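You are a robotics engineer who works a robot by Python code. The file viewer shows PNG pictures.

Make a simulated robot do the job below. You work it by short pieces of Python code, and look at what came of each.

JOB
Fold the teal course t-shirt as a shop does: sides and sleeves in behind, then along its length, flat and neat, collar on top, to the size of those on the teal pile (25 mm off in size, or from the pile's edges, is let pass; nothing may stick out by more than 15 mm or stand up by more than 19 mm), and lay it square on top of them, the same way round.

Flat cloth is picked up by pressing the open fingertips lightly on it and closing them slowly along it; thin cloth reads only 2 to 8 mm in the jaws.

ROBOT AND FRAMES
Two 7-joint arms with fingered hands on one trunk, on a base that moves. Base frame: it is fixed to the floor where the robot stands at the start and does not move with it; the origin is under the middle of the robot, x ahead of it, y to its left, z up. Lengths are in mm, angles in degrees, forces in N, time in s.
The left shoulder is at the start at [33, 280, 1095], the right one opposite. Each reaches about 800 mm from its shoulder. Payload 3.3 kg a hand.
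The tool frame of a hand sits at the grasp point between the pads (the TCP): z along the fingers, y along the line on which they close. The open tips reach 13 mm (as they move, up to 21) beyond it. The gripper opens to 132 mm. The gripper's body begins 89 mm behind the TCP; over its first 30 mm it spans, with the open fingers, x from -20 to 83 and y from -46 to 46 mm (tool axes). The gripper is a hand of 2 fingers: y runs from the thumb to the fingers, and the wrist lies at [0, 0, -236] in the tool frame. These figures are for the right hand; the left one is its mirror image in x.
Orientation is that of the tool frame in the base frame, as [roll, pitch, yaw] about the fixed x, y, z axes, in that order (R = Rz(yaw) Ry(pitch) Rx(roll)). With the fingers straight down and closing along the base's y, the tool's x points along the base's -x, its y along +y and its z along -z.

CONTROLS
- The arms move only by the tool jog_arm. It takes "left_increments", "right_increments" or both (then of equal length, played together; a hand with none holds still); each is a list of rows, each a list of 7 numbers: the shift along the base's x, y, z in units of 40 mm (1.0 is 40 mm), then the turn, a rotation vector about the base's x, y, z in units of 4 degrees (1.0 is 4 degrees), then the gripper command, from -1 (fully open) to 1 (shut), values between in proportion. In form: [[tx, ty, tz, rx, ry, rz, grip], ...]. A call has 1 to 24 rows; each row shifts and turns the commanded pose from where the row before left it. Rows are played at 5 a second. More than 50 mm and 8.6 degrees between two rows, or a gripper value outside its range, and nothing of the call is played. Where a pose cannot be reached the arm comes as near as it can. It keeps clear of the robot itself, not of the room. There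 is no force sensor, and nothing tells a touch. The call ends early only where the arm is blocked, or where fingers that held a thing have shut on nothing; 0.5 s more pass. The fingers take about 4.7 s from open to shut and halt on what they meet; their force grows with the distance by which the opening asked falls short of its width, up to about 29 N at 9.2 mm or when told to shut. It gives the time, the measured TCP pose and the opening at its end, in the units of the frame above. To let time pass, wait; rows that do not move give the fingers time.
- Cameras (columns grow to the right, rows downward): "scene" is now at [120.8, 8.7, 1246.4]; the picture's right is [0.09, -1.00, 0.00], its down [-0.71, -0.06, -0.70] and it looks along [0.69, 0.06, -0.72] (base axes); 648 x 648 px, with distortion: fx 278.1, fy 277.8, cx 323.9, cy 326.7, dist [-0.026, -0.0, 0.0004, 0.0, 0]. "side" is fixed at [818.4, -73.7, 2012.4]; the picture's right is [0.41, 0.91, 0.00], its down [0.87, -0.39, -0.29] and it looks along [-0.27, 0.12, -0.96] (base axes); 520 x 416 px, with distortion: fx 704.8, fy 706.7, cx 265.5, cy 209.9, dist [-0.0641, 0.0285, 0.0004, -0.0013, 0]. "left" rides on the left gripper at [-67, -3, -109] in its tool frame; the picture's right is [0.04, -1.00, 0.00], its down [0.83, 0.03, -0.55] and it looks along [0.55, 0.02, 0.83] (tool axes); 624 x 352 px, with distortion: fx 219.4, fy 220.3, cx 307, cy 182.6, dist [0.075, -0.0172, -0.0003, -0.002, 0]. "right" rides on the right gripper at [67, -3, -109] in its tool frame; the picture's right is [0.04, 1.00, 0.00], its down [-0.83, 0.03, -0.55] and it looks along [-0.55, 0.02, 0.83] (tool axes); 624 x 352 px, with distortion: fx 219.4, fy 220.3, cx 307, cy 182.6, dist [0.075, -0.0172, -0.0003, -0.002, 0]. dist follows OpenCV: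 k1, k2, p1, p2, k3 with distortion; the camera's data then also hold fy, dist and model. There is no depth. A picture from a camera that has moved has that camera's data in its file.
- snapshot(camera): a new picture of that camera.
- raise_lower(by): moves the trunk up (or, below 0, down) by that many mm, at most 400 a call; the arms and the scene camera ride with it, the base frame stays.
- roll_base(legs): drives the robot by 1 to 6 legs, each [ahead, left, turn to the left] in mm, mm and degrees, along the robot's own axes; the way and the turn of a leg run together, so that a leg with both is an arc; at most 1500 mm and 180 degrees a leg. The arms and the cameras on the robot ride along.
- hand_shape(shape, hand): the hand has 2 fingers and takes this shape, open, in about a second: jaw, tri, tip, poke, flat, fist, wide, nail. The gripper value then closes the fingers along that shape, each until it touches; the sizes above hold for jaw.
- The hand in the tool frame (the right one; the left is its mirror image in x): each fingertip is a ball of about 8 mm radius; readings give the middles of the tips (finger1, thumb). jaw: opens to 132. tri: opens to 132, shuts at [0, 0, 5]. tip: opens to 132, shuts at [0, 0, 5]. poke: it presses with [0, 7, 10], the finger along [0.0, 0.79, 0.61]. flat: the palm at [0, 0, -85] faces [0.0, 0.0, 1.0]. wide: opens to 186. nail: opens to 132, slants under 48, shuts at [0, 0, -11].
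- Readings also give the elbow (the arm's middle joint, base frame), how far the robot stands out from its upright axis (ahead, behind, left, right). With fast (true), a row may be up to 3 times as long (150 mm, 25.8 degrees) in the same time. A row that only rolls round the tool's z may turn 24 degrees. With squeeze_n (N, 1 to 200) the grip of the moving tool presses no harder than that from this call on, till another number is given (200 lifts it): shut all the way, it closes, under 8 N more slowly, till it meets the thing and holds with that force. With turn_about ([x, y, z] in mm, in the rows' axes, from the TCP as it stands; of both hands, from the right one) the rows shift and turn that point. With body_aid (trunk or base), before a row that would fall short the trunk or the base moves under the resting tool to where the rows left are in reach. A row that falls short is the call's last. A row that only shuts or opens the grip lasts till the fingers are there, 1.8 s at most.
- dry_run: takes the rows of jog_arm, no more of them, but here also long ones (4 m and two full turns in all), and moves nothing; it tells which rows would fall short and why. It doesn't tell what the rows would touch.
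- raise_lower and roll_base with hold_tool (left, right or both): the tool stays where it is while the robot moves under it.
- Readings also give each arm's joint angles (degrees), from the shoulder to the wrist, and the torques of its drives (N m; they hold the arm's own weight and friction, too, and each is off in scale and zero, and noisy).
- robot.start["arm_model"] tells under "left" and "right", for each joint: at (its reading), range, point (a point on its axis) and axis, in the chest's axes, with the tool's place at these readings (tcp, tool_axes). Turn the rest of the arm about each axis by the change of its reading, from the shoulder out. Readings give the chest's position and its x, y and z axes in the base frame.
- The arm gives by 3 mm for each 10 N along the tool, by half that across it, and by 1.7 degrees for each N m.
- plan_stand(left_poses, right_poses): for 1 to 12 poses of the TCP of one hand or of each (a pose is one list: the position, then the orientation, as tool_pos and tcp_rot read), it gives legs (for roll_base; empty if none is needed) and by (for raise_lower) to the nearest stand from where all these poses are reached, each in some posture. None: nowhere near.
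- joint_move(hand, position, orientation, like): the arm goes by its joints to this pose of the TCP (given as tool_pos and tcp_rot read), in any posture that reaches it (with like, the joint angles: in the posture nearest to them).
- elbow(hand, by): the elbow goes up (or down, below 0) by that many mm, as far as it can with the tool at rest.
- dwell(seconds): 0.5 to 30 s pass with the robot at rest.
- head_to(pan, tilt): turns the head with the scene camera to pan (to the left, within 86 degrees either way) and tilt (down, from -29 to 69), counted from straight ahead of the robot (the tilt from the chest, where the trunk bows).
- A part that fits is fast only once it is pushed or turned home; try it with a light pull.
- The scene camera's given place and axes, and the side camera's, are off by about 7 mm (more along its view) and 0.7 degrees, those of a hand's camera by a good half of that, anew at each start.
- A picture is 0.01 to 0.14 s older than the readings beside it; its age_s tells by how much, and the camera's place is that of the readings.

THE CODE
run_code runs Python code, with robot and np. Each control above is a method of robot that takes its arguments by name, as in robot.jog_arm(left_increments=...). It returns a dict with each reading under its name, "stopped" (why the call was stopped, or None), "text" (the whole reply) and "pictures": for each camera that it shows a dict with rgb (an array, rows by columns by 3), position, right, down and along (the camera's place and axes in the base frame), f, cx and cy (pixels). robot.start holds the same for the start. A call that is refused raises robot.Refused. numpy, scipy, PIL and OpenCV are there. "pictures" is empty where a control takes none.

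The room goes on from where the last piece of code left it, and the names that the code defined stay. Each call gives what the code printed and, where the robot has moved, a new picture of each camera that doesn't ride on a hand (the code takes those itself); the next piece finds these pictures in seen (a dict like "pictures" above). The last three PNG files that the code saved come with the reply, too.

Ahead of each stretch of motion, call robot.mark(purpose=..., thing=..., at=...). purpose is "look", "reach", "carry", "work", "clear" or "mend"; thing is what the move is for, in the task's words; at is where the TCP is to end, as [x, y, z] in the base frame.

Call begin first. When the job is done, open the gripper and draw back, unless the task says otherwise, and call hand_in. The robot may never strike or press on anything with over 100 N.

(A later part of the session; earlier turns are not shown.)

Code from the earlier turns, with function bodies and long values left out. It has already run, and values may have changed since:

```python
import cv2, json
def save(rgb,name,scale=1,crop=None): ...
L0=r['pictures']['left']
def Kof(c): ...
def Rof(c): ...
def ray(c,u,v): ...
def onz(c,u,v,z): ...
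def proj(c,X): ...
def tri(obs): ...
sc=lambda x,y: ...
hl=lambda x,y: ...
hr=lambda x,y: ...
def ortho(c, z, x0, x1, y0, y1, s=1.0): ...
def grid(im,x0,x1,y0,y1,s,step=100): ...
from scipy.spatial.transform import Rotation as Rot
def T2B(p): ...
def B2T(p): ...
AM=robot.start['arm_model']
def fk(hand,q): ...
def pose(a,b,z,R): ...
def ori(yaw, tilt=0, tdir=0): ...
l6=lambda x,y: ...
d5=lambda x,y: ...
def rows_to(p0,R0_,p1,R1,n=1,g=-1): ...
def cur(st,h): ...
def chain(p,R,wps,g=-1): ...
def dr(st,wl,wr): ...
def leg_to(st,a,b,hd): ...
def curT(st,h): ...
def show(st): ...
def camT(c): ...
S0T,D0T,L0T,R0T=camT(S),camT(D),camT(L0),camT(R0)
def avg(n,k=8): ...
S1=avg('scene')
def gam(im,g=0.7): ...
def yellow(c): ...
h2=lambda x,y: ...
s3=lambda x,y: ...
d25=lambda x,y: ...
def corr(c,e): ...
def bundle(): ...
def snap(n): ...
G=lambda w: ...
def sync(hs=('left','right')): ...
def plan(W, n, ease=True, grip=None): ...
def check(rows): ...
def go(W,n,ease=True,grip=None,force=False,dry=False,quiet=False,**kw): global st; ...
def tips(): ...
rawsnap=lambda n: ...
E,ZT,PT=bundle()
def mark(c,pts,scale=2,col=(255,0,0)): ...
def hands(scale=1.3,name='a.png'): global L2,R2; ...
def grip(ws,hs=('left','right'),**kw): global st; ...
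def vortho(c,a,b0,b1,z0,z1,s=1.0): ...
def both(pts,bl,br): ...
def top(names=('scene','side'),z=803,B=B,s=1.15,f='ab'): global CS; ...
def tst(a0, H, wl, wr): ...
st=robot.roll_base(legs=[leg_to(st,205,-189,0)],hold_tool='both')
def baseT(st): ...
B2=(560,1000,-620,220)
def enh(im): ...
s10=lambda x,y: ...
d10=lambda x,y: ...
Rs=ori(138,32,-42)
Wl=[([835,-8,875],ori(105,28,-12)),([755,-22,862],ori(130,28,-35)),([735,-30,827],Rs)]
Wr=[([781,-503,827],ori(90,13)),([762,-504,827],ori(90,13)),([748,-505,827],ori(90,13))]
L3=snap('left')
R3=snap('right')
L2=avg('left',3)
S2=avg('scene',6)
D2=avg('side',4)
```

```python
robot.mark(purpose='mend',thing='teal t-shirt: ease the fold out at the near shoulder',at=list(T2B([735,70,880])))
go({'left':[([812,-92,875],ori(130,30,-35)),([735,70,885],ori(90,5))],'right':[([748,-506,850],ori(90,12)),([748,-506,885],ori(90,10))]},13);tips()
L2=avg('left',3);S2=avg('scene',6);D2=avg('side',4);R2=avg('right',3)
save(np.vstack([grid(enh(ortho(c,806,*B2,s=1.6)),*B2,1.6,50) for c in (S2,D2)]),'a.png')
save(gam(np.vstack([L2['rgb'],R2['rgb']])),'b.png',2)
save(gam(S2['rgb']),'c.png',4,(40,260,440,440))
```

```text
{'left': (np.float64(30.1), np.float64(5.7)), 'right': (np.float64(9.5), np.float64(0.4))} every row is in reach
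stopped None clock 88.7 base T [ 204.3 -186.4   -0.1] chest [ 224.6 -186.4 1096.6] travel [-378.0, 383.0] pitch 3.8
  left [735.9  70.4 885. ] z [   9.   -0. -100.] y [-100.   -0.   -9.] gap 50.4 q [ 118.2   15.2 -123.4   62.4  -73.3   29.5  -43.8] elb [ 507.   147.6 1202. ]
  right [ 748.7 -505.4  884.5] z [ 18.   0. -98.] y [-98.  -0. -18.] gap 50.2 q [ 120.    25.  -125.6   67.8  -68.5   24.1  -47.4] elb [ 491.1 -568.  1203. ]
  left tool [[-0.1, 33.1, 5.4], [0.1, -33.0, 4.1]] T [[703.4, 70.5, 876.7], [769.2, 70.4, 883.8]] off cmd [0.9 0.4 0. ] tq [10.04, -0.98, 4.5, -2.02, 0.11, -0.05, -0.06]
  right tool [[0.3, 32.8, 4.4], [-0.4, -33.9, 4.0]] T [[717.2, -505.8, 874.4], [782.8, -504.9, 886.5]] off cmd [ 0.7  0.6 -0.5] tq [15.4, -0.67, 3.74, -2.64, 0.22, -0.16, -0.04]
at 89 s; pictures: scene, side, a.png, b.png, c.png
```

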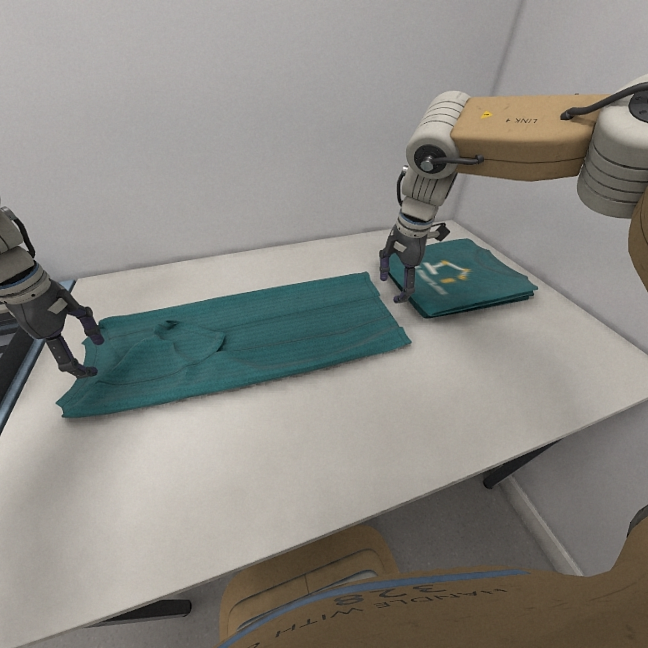

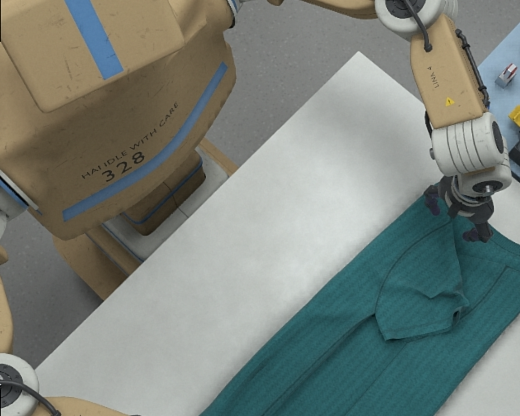

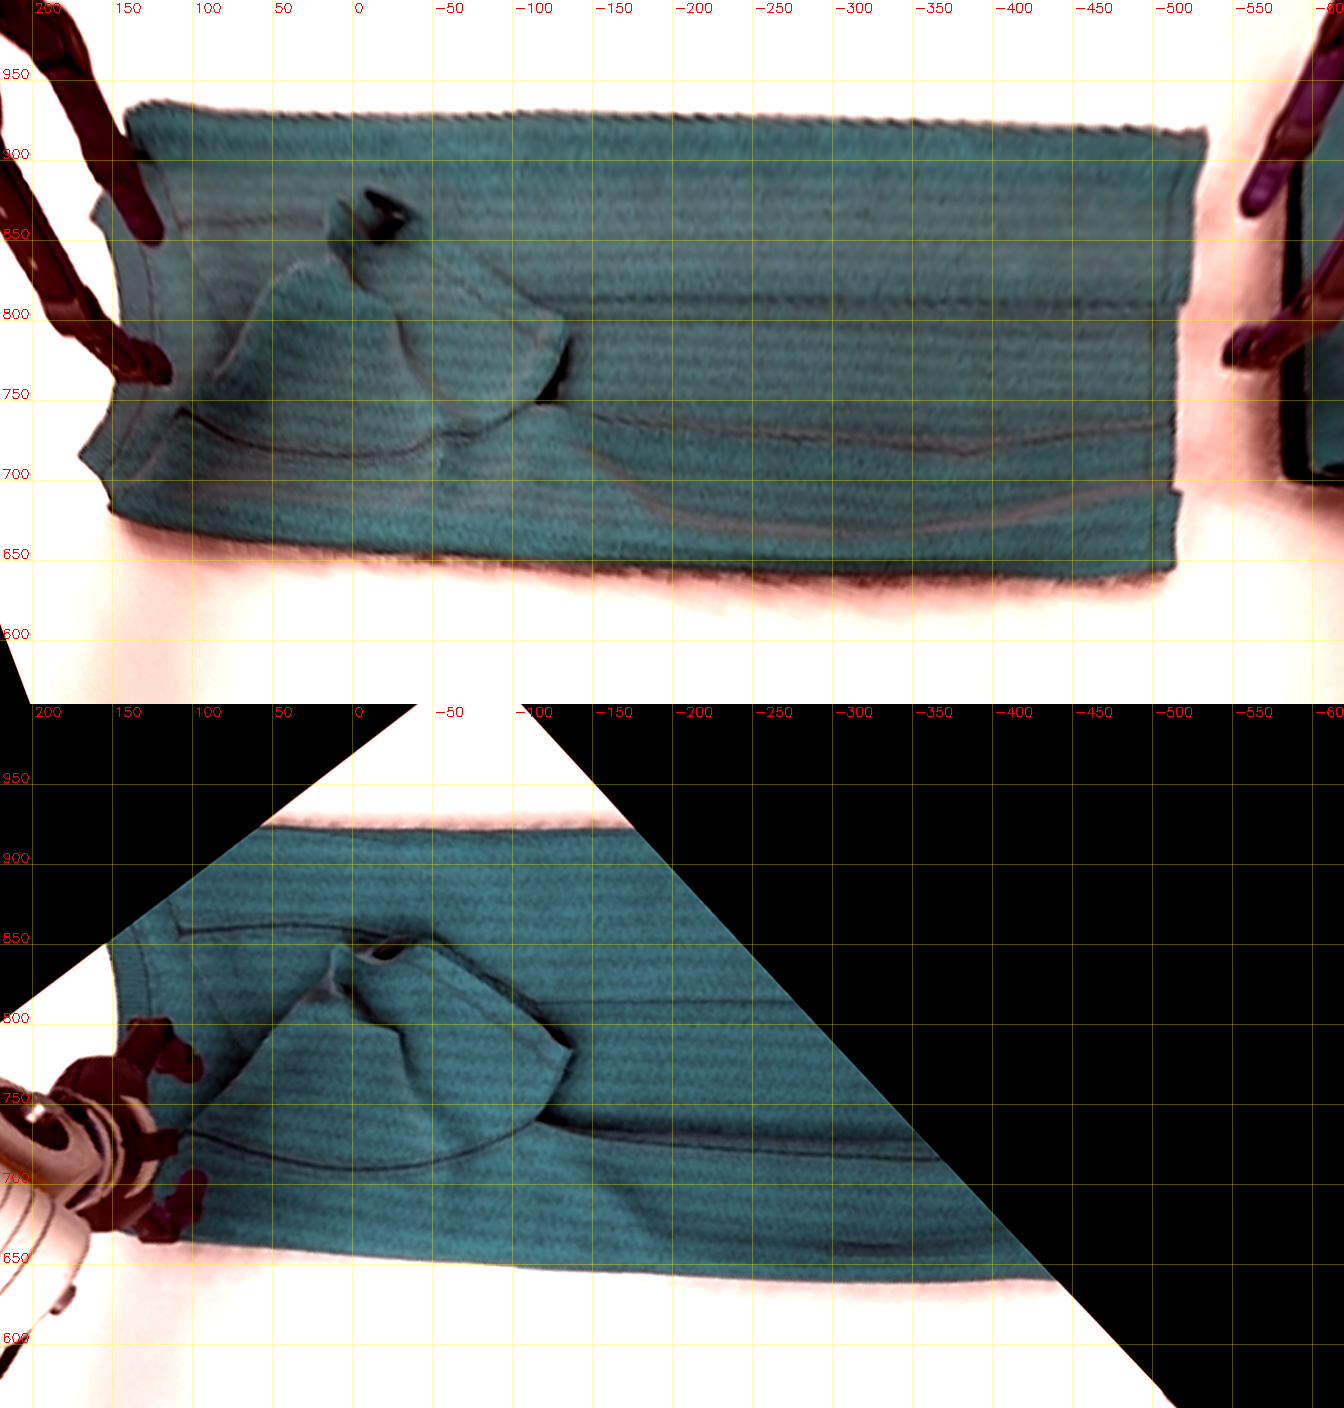

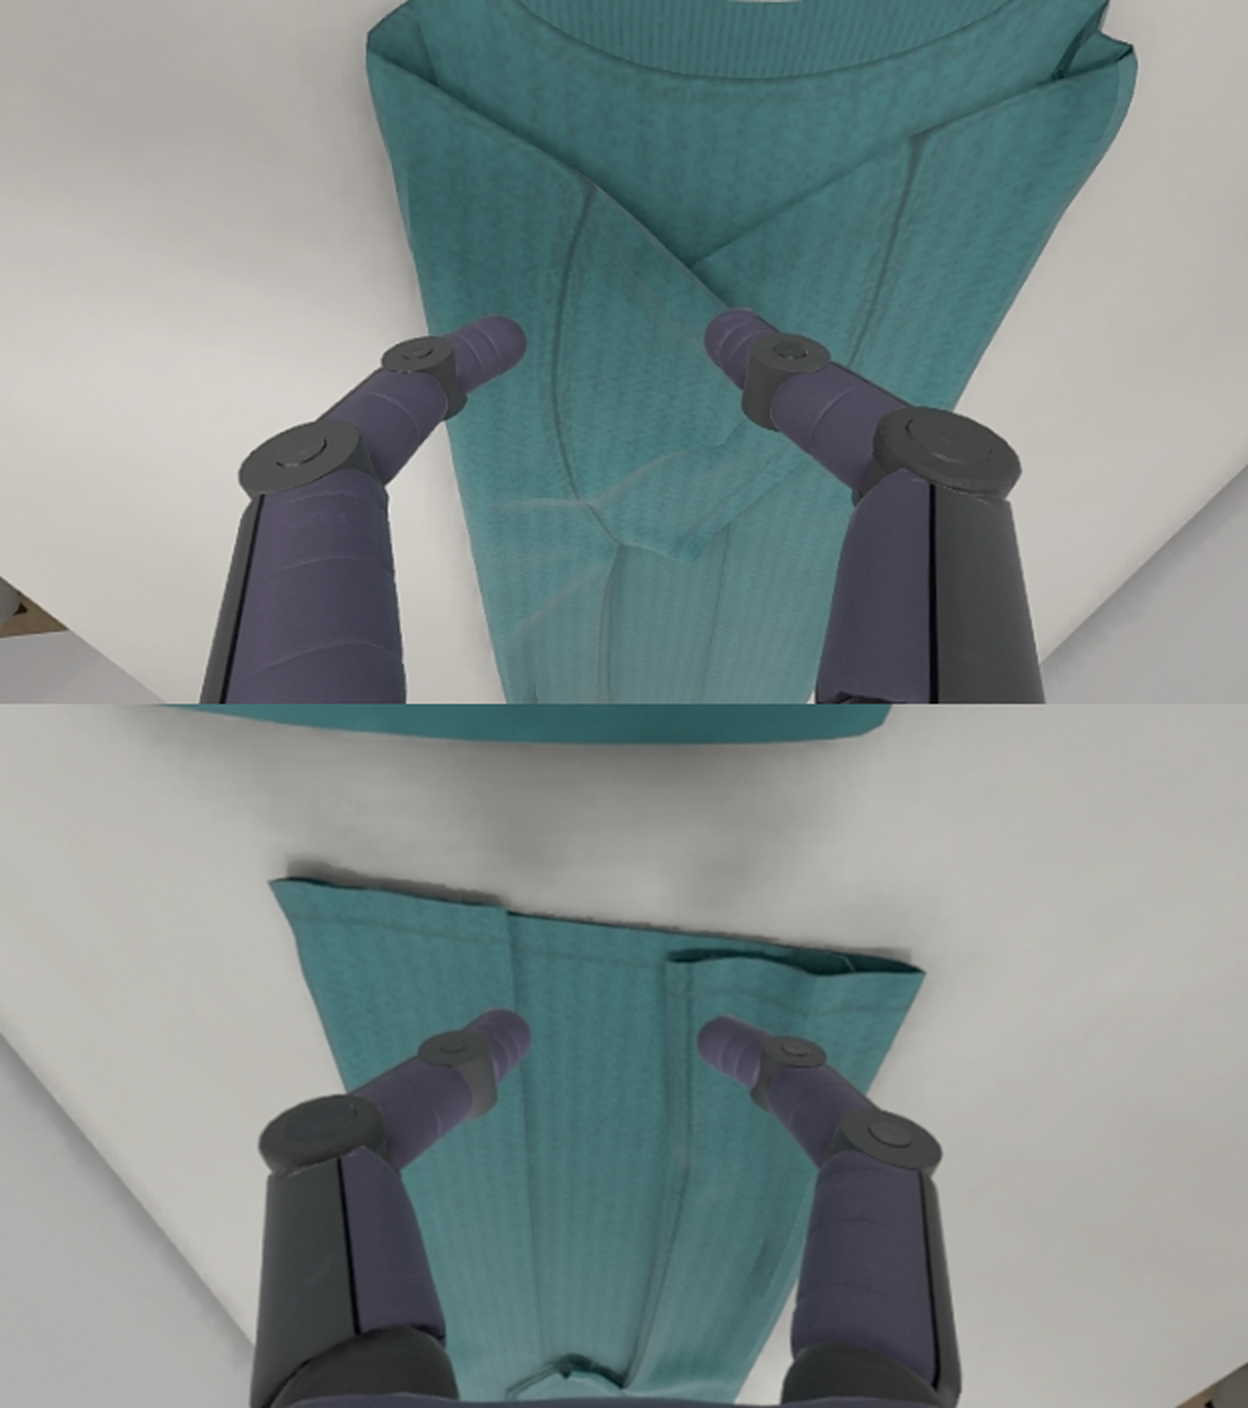

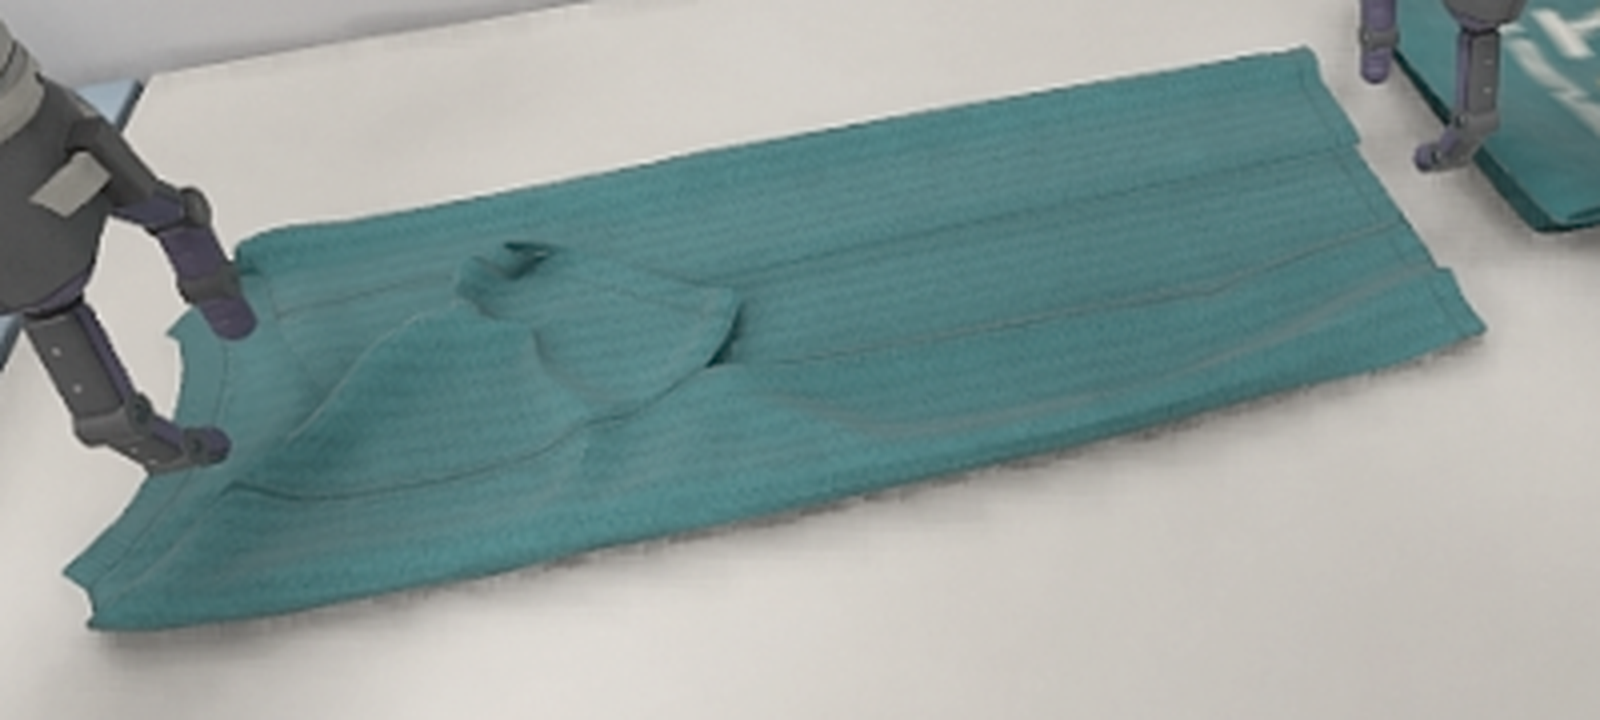

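```python
robot.mark(purpose='mend',thing='teal t-shirt: ease the fold out at the near shoulder',at=list(T2B([744,84,828])))
Rm=ori(90,13)
go({'left':[([770,70,850],Rm),([774,70,829],Rm),([765,74,827.5],Rm),([744,84,827.5],Rm)]},14);tips()
L2=avg('left',3);S2=avg('scene',6);D2=avg('side',4)
save(np.vstack([grid(enh(ortho(c,806,*B2,s=1.6)),*B2,1.6,50) for c in (S2,D2)]),'a.png')
save(gam(L2['rgb']),'b.png',2)
```

```text
{'left': (np.float64(11.1), np.float64(1.5))} every row is in reach
stopped None clock 91.9 base T [ 204.1 -186.1   -0.1] chest [ 224.6 -186.2 1095.2] travel [-378.0, 383.0] pitch 3.9
  left [745.2  84.1 827.2] z [ 22.  -0. -97.] y [-97.  -0. -22.] gap 50.4 q [ 113.9   24.  -123.1   77.5  -61.6   12.7  -35. ] elb [ 503.4  190.4 1176. ]
  right [ 748.7 -505.2  885. ] z [ 18.   0. -98.] y [-98.  -0. -18.] gap 50.2 q [ 120.2   24.9 -125.6   67.7  -68.7   24.3  -47.5] elb [ 491.1 -568.  1203. ]
  left tool [[-0.1, 33.1, 5.4], [0.1, -33.0, 4.1]] T [[714.1, 84.1, 814.5], [778.3, 84.1, 830.6]] off cmd [ 1.2  0.1 -0.3] tq [9.59, -2.37, 5.27, -1.27, 0.34, -0.09, -0.1]
  right tool [[0.3, 32.8, 4.4], [-0.4, -33.9, 4.0]] T [[717.2, -505.6, 874.9], [782.8, -504.7, 887.0]] off cmd [0.7 0.8 0. ] tq [15.57, -0.52, 3.81, -2.83, 0.21, -0.14, -0.04]
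at 92 s; pictures: scene, side, a.png, b.png
```

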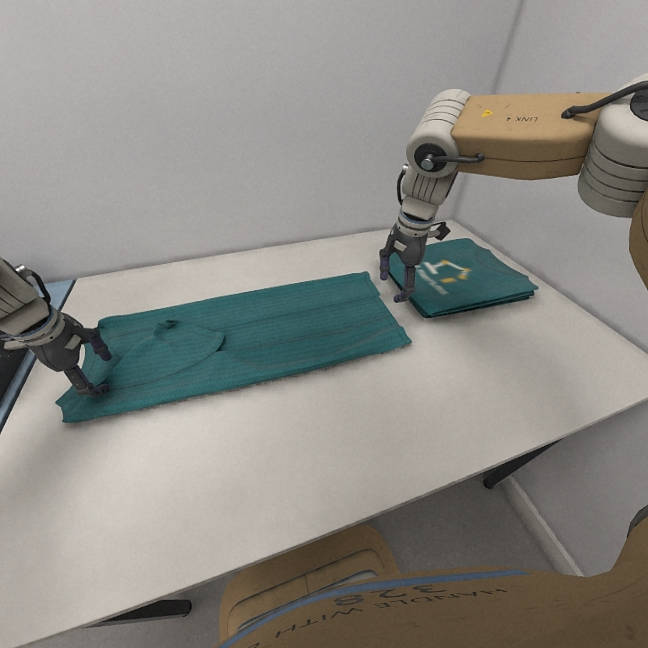

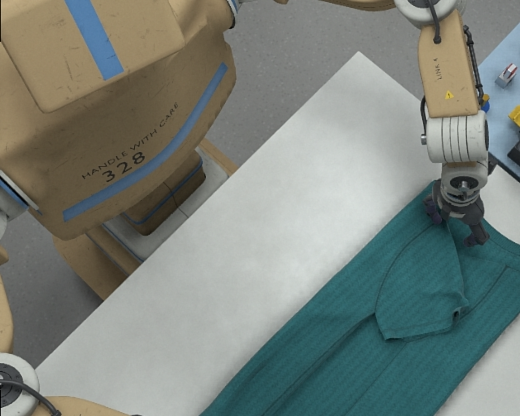

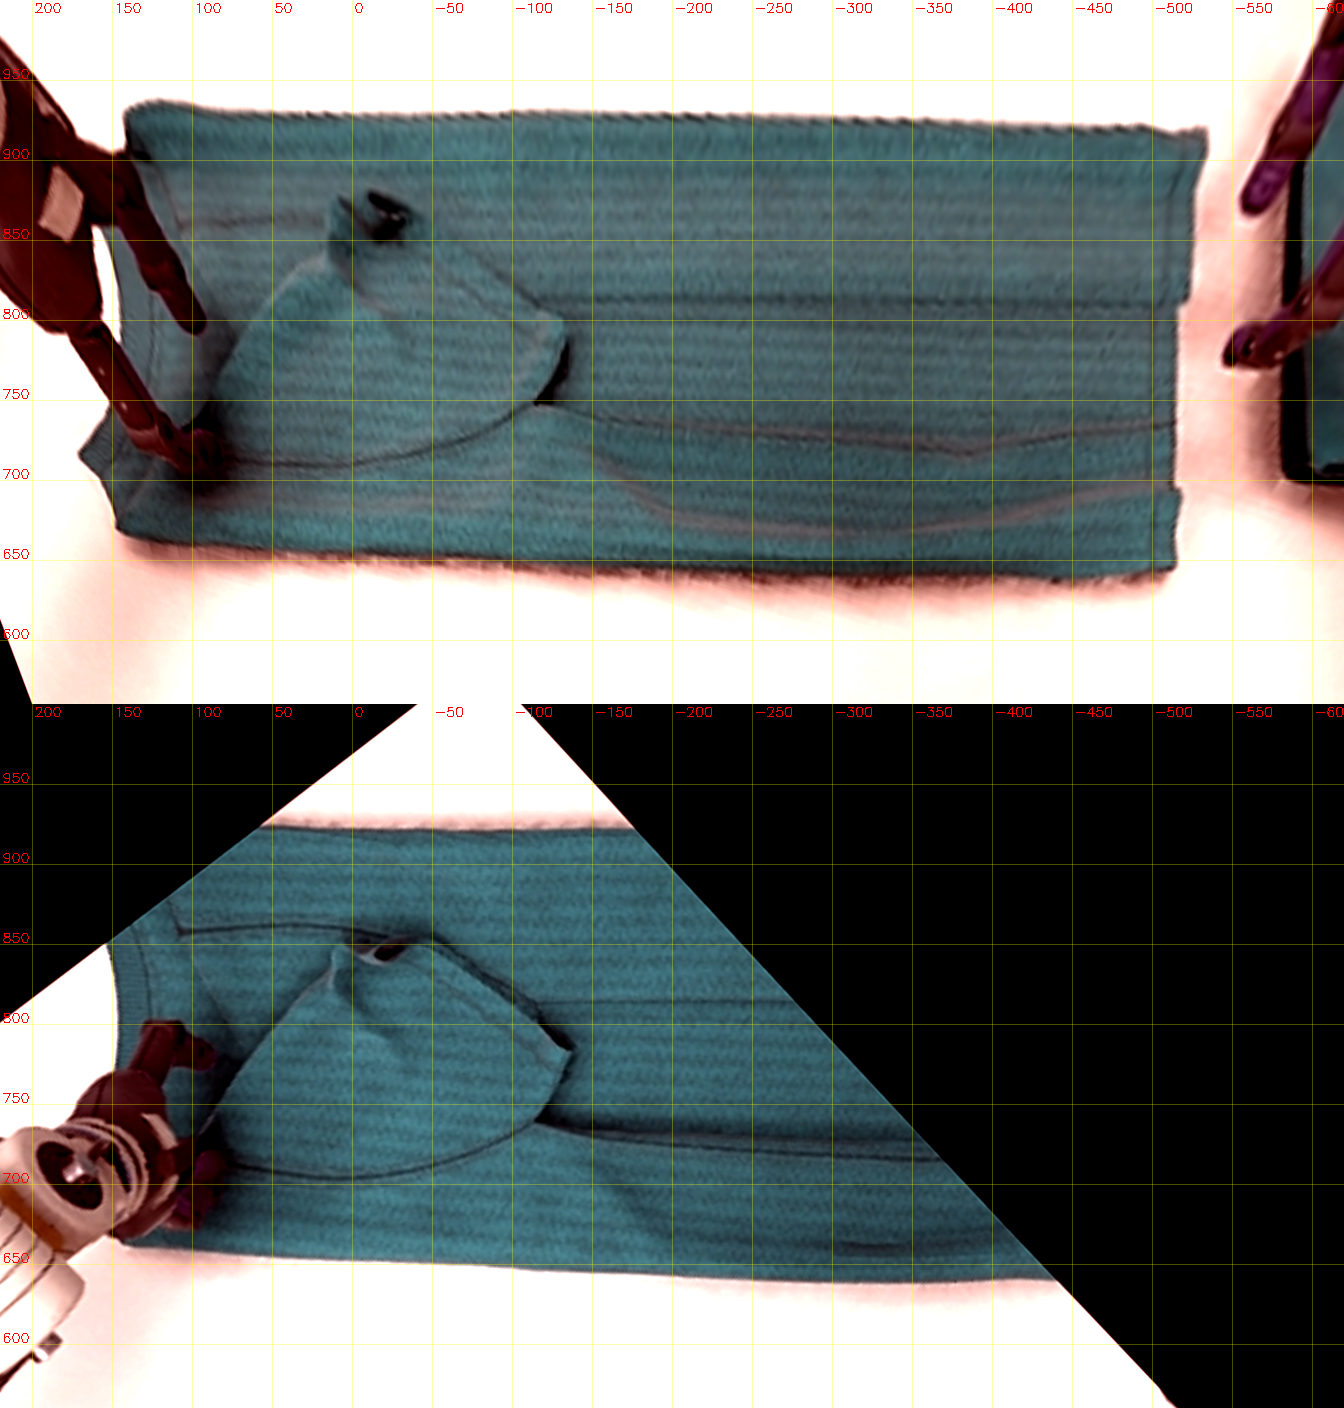

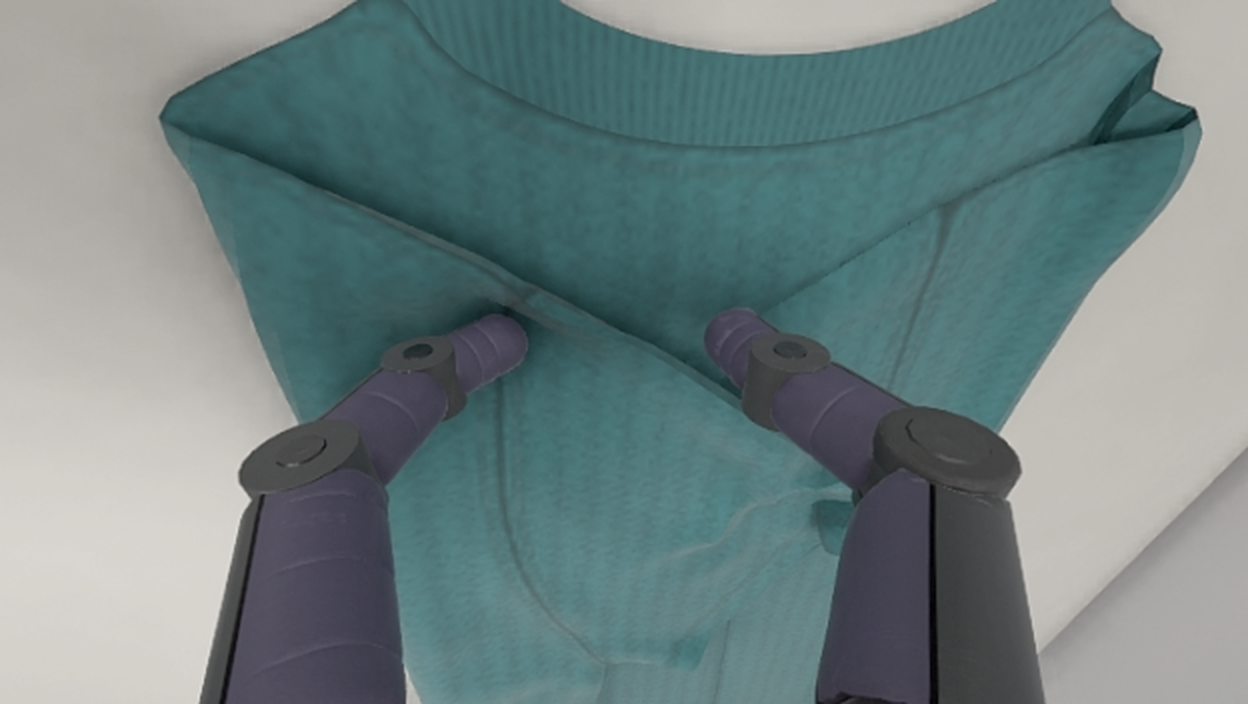

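```python
go({'left':[([729,86,827.5],Rm),([727,86,838],Rm),([740,70,900],ori(80,13))]},10);tips()
L2=avg('left',3);S2=avg('scene',6);D2=avg('side',4)
save(np.vstack([grid(enh(ortho(c,806,*B2,s=1.6)),*B2,1.6,50) for c in (S2,D2)]),'a.png')
save(gam(L2['rgb']),'b.png',2)
save(np.hstack([gam(S0T['rgb'])[150:400,0:200],gam(S1['rgb'])[190:440,0:200]]),'c.png',4)
```

```text
{'left': (np.float64(11.3), np.float64(1.7))} every row is in reach
stopped None clock 94.2 base T [ 204.1 -186.2   -0.1] chest [ 224.6 -186.3 1095.2] travel [-378.0, 383.0] pitch 3.9
  left [741.2  70.  900.3] z [ 22.   0. -97.] y [-96.  17. -22.] gap 50.4 q [ 122.9   21.3 -121.9   77.   -67.9   20.3  -44.3] elb [ 491.3  177.1 1219. ]
  right [ 748.8 -505.3  884.9] z [ 18.   0. -98.] y [-98.  -0. -18.] gap 50.2 q [ 120.2   24.9 -125.6   67.7  -68.7   24.3  -47.5] elb [ 491.1 -568.  1203. ]
  left tool [[-0.1, 33.1, 5.4], [0.1, -33.0, 4.1]] T [[710.6, 75.7, 887.8], [773.8, 64.3, 903.5]] off cmd [ 1.2 -0.   0.3] tq [9.83, -1.94, 5.59, -1.58, 0.22, -0.19, -0.02]
  right tool [[0.3, 32.8, 4.4], [-0.4, -33.9, 4.0]] T [[717.3, -505.8, 874.8], [782.8, -504.8, 886.9]] off cmd [ 0.8  0.7 -0.1] tq [15.57, -0.29, 3.72, -2.8, 0.2, -0.14, -0.07]
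at 94 s; pictures: scene, side, a.png, b.png, c.png
```

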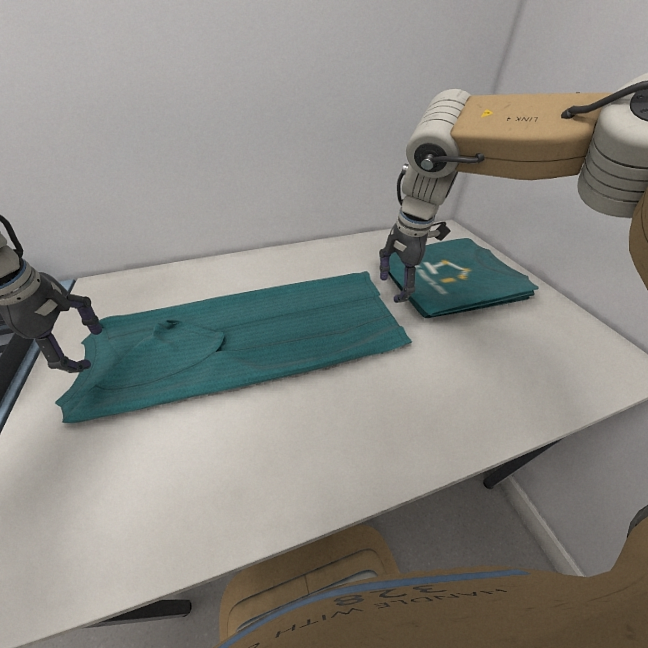

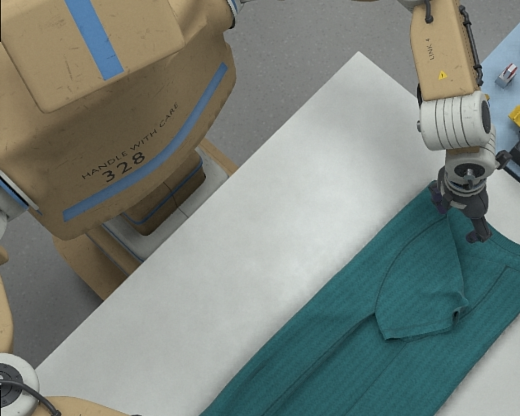

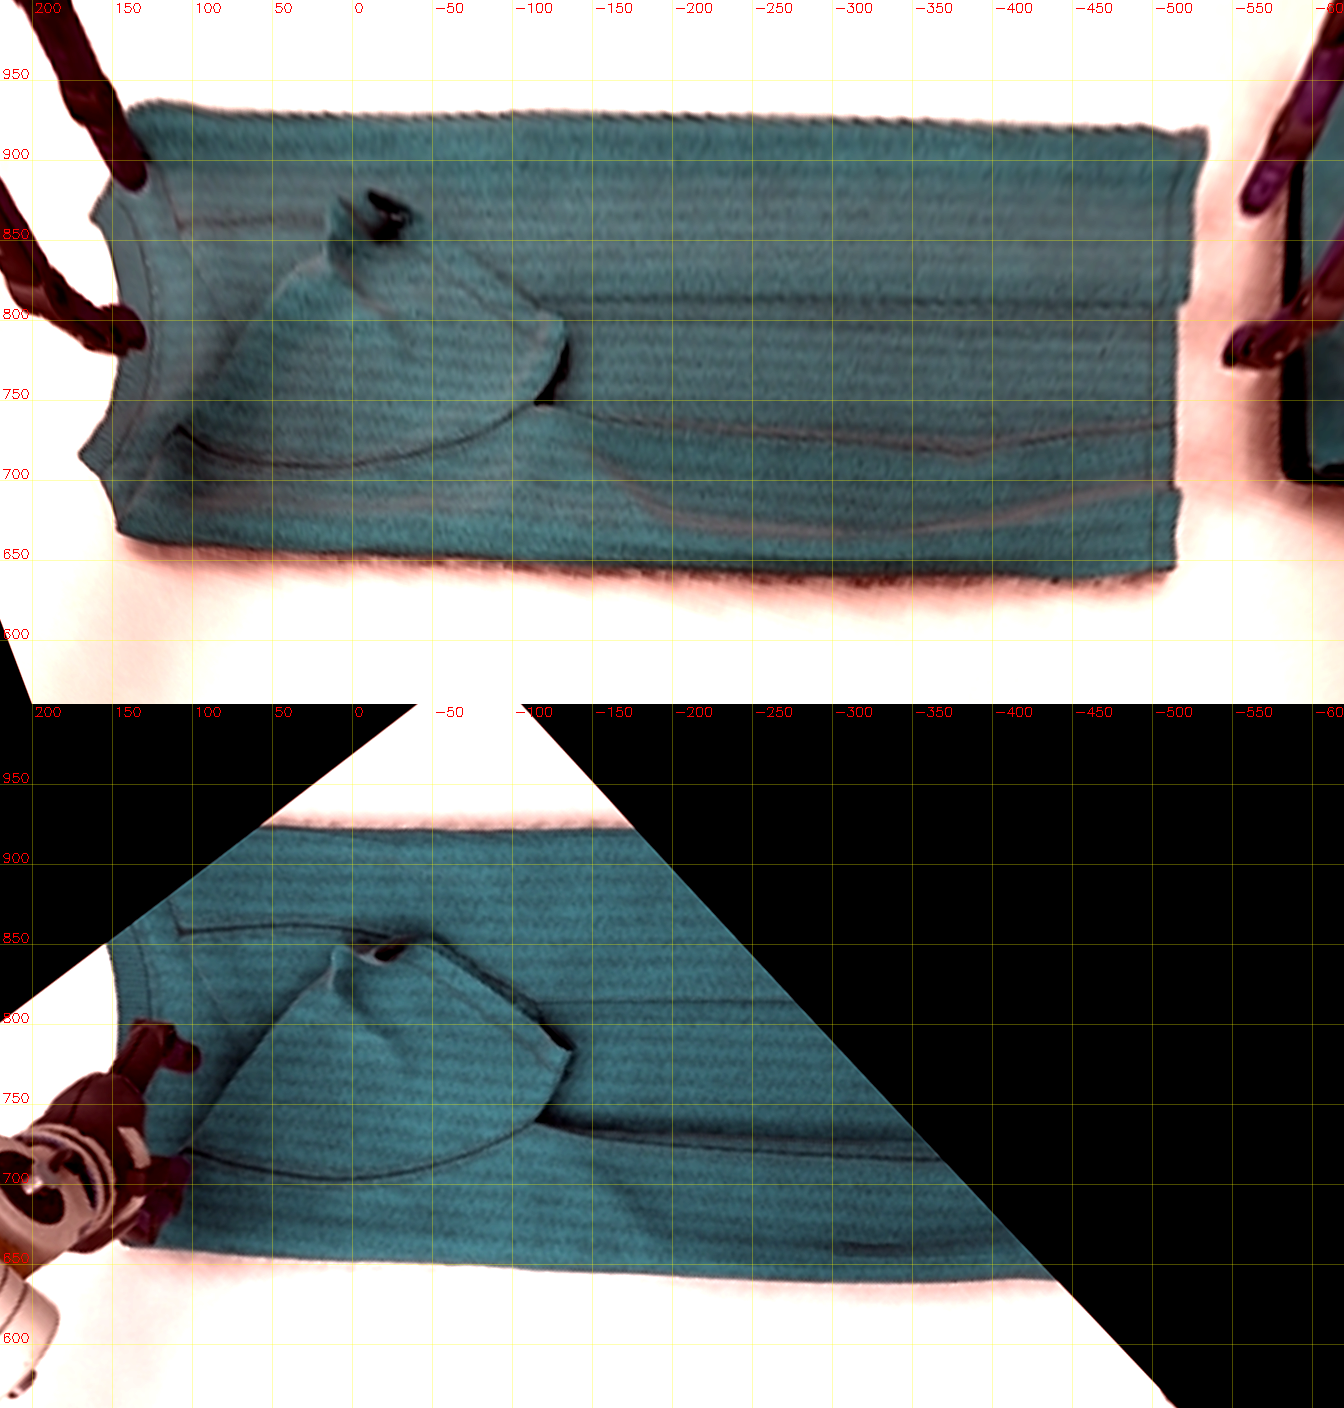

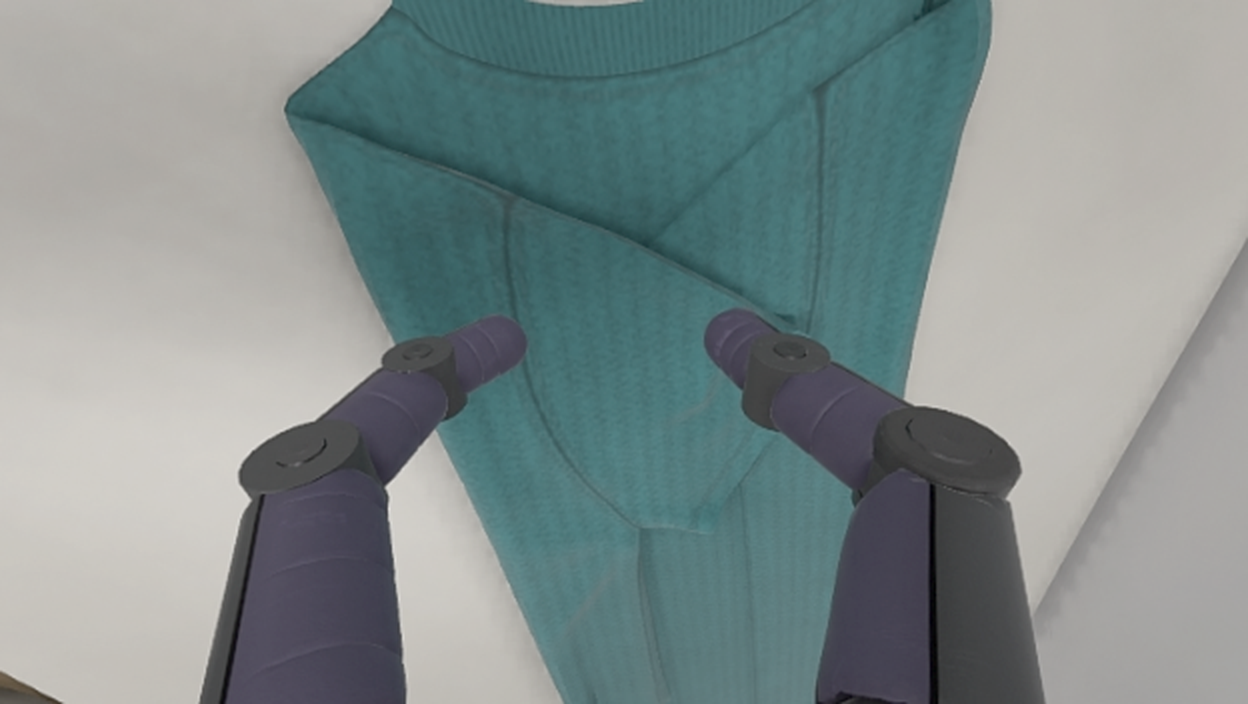

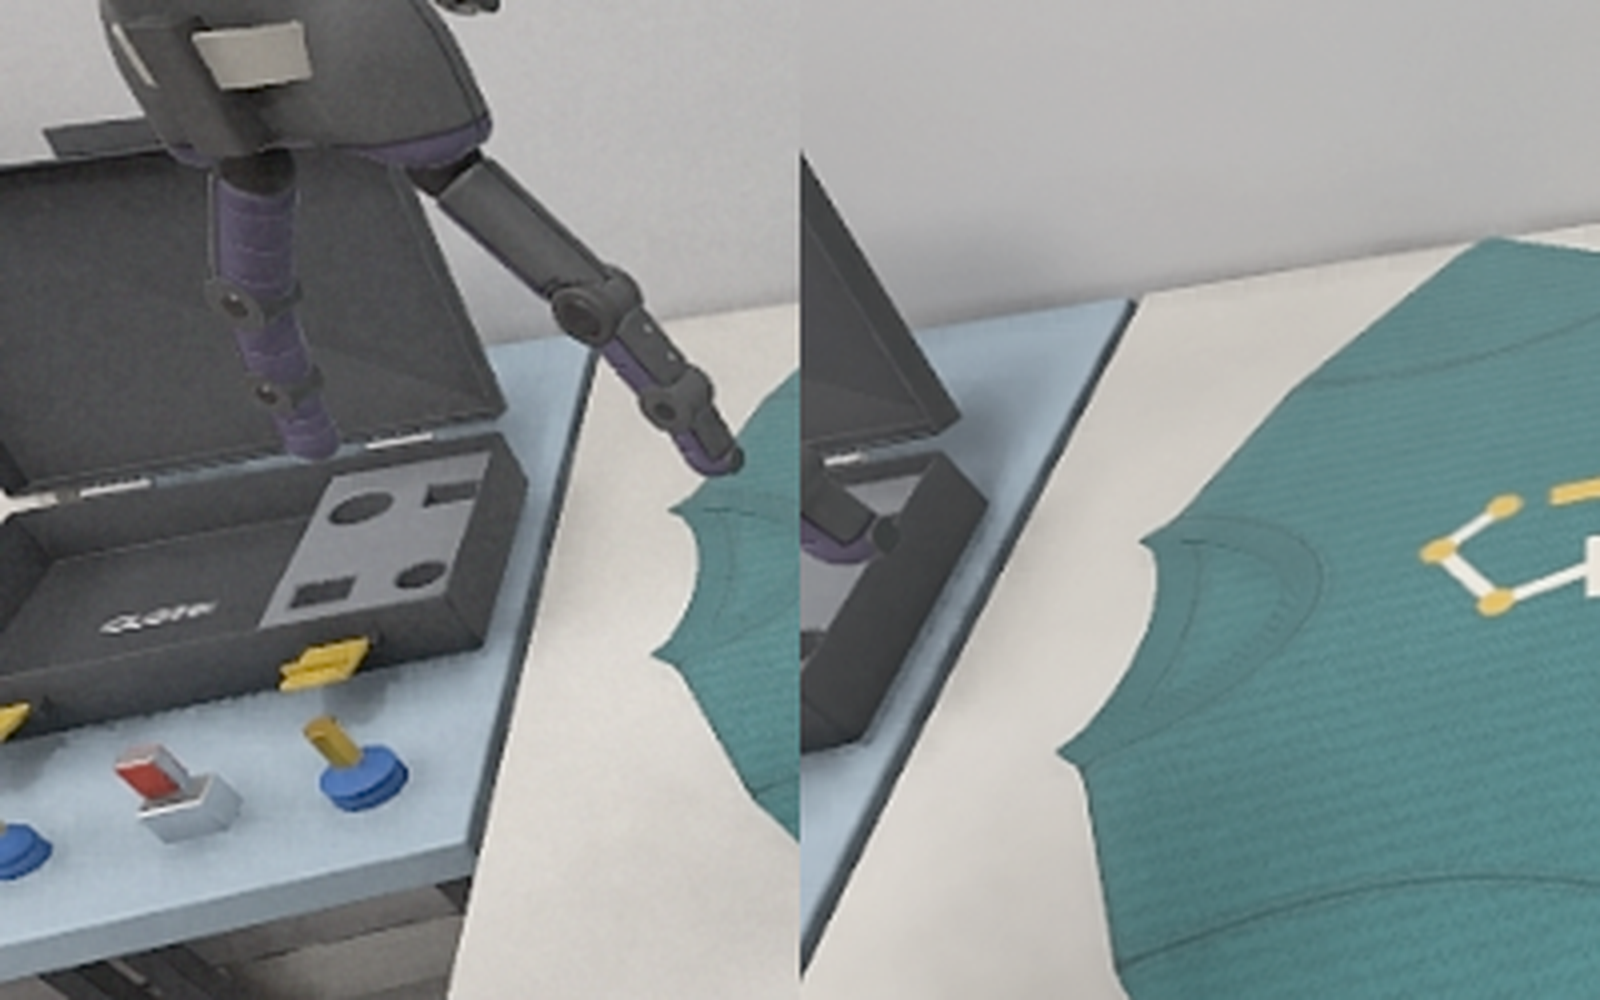

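```python
D2=avg('side',8);S2=avg('scene',8);R2=avg('right',6)
save(np.hstack([cv2.resize(enh(S2['rgb'])[305:345,145:195],None,fx=15,fy=15,interpolation=cv2.INTER_CUBIC),cv2.resize(enh(D2['rgb'])[285:345,425:485],None,fx=10,fy=10,interpolation=cv2.INTER_CUBIC)]),'a.png')
save(gam(R2['rgb']),'b.png',12,(240,315,330,352))
def jac(hand,q):
    m=AM[hand]; R=np.eye(3); t=np.zeros(3); A=[];P=[]
    for i in range(7):
        ax=np.array(m['axis'][i]);ax=ax/np.linalg.norm(ax);p=np.array(m['point'][i])
        A.append(R@ax);P.append(R@p+t)
        th=np.radians(q[i]-m['at'][i]);Kx=np.array([[0,-ax[2],ax[1]],[ax[2],0,-ax[0]],[-ax[1],ax[0],0]])
        Ri=np.eye(3)+np.sin(th)*Kx+(1-np.cos(th))*Kx@Kx
        t=R@(p-Ri@p)+t; R=R@Ri
    p=R@np.array(m['tcp'])+t;A=np.array(A);P=np.array(P)
    return p,R@np.array(m['tool_axes']).T,np.vstack([np.cross(A,p-P).T,A.T*200]),P
def chest(a0,b0,hd,H):
    pit=np.radians(np.interp(H,[-200,0,270],[8,3.8,0.4])); Rz=Rot.from_euler('z',hd,degrees=True).as_matrix()
    return np.array([a0,b0,1095+H])+Rz@[3+260*np.sin(pit),0,0], Rz@Rot.from_euler('y',pit).as_matrix()
LIM=np.array(AM['left']['range'])
def ik(hand,q,pT,RTt,ch,it=60):
    c,Rc=ch;p1=Rc.T@(np.array(pT,float)-c);R1=Rc.T@RTt;q=np.array(q,float)
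    for i in range(it):
        p,R,J,P=jac(hand,q); e=np.r_[p1-p,200*Rot.from_matrix(R1@R.T).as_rotvec()]
        if np.linalg.norm(e)<.3: break
        es=e*min(1,40/np.linalg.norm(e)); w=np.ones(7)
        for k in range(3):
            Jw=J*w; dq=np.degrees(w*(Jw.T@np.linalg.solve(Jw@Jw.T+100*np.eye(6),es)))
            bad=((q+dq>LIM[:,1])|(q+dq<LIM[:,0]))&(w>0)
            if not bad.any(): break
            w[bad]=0
        q=np.clip(q+dq,LIM[:,0],LIM[:,1])
    return q,np.linalg.norm(e),P@Rc.T+c
for h in ('left','right'):
    q,e,P=ik(h,st[h+'_joint angles'],*curT(st,h),chest(*baseT(st),0)); print(q,e,P[3],B2T(st[h+'_elbow']))
```

```text
[ 122.2   20.7 -122.4   75.2  -67.6   20.8  -45.2] 0.12137439615498337 [ 494.1  173.3 1216.3] [ 491.3  177.1 1219. ]
[ 119.5   23.9 -126.1   65.8  -68.4   25.   -48.2] 0.14814204511301415 [ 494.7 -564.7 1199.8] [ 491.1 -568.  1203. ]
at 94 s; pictures: a.png, b.png
```

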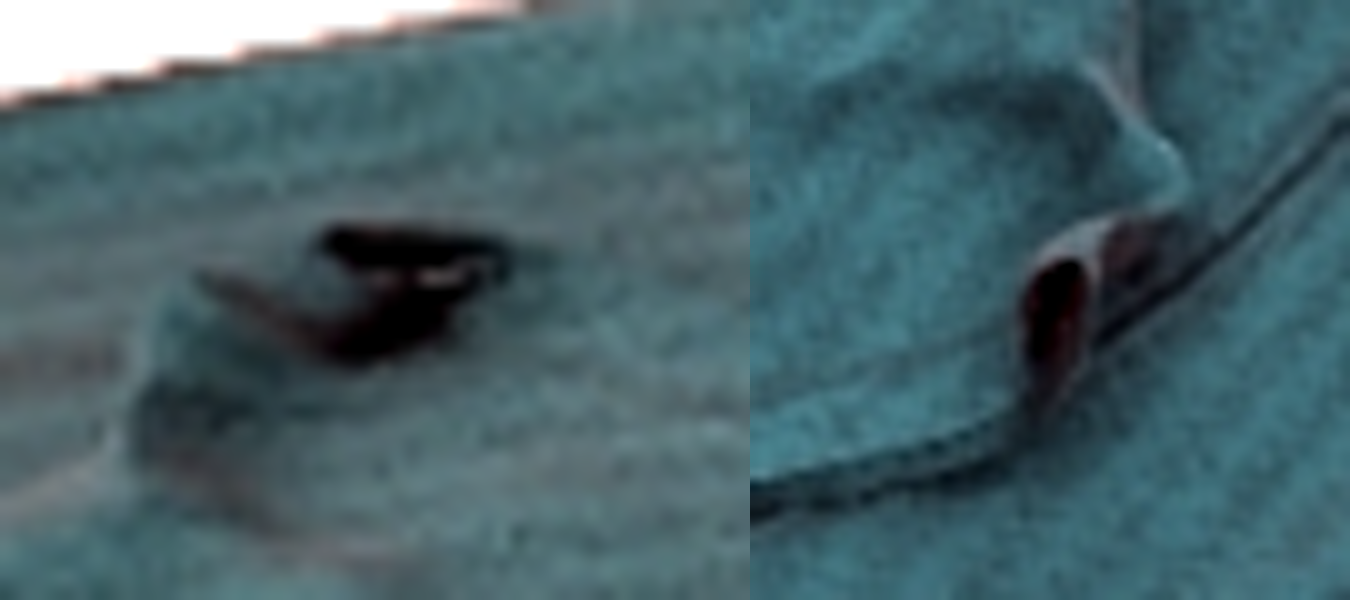

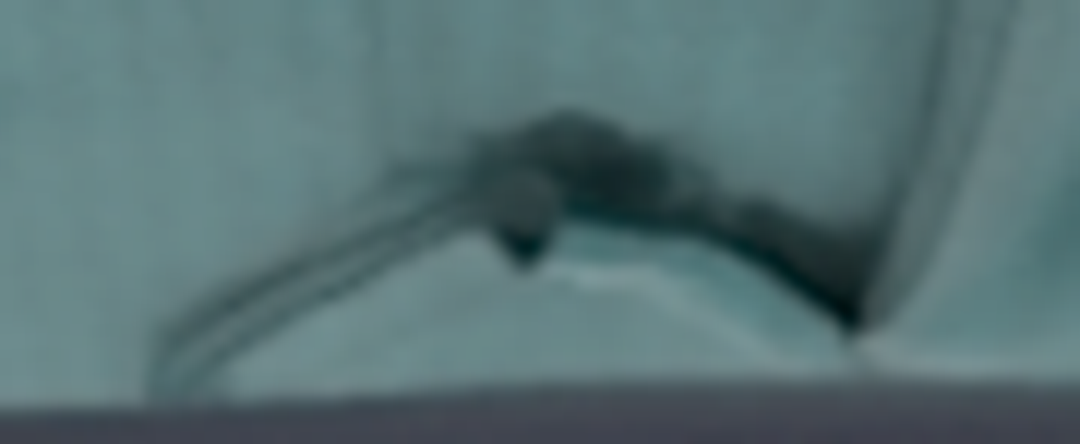

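```python
def toRobot(c,a0,b0,hd):
    c=dict(c);Rz=Rot.from_euler('z',hd,degrees=True).as_matrix()
    c['position']=Rz.T@(np.array(c['position'])-[a0,b0,0])
    for k in ('right','down','along'): c[k]=Rz.T@np.array(c[k])
    return c
Dr=toRobot(D2,*baseT(st)); Lr=corr(L0,E['left']); Sr=toRobot(S2,*baseT(st))
save(gam(D2['rgb']),'a.png',4,(0,0,280,280)); save(gam(L0['rgb']),'b.png',4,(340,200,624,352))
print('tape left end',tri([(Dr,224,65),(Lr,388,315)]))
for z in (780,800,820,850):
    print(z,[onz(Dr,u,v,z)[:2] for u,v in ((55,238),(130,212),(200,140),(235,85))],[onz(Lr,u,v,z)[:2] for u,v in ((363,277),(420,264),(520,264),(585,278))])
```

```text
tape left end (array([ 79. , 182.6, 946.4]), [0.5, 0.5])
780 [array([  30.5, -214.9]), array([ 93.5, -88.2]), array([86.6, 99.1]), array([ 54.9, 226.4])] [array([-64.8, 175. ]), array([-8.3, 36.9]), array([  -3.1, -197.9]), array([ -55.6, -375.6])]
800 [array([  38.5, -214.7]), array([100.4, -90. ]), array([93.7, 94.3]), array([ 62.5, 219.5])] [array([-34.7, 182.4]), array([18.8, 51.7]), array([  23.7, -170.3]), array([ -25.9, -338.3])]
820 [array([  46.4, -214.4]), array([107.4, -91.8]), array([100.8,  89.4]), array([ 70.1, 212.6])] [array([ -4.5, 189.7]), array([45.9, 66.6]), array([  50.5, -142.7]), array([   3.7, -301.1])]
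850 [array([  58.4, -213.9]), array([117.8, -94.4]), array([111.4,  82.2]), array([ 81.5, 202.2])] [array([ 40.7, 200.8]), array([86.5, 88.9]), array([  90.7, -101.3]), array([  48.2, -245.2])]
at 94 s; pictures: a.png, b.png
```

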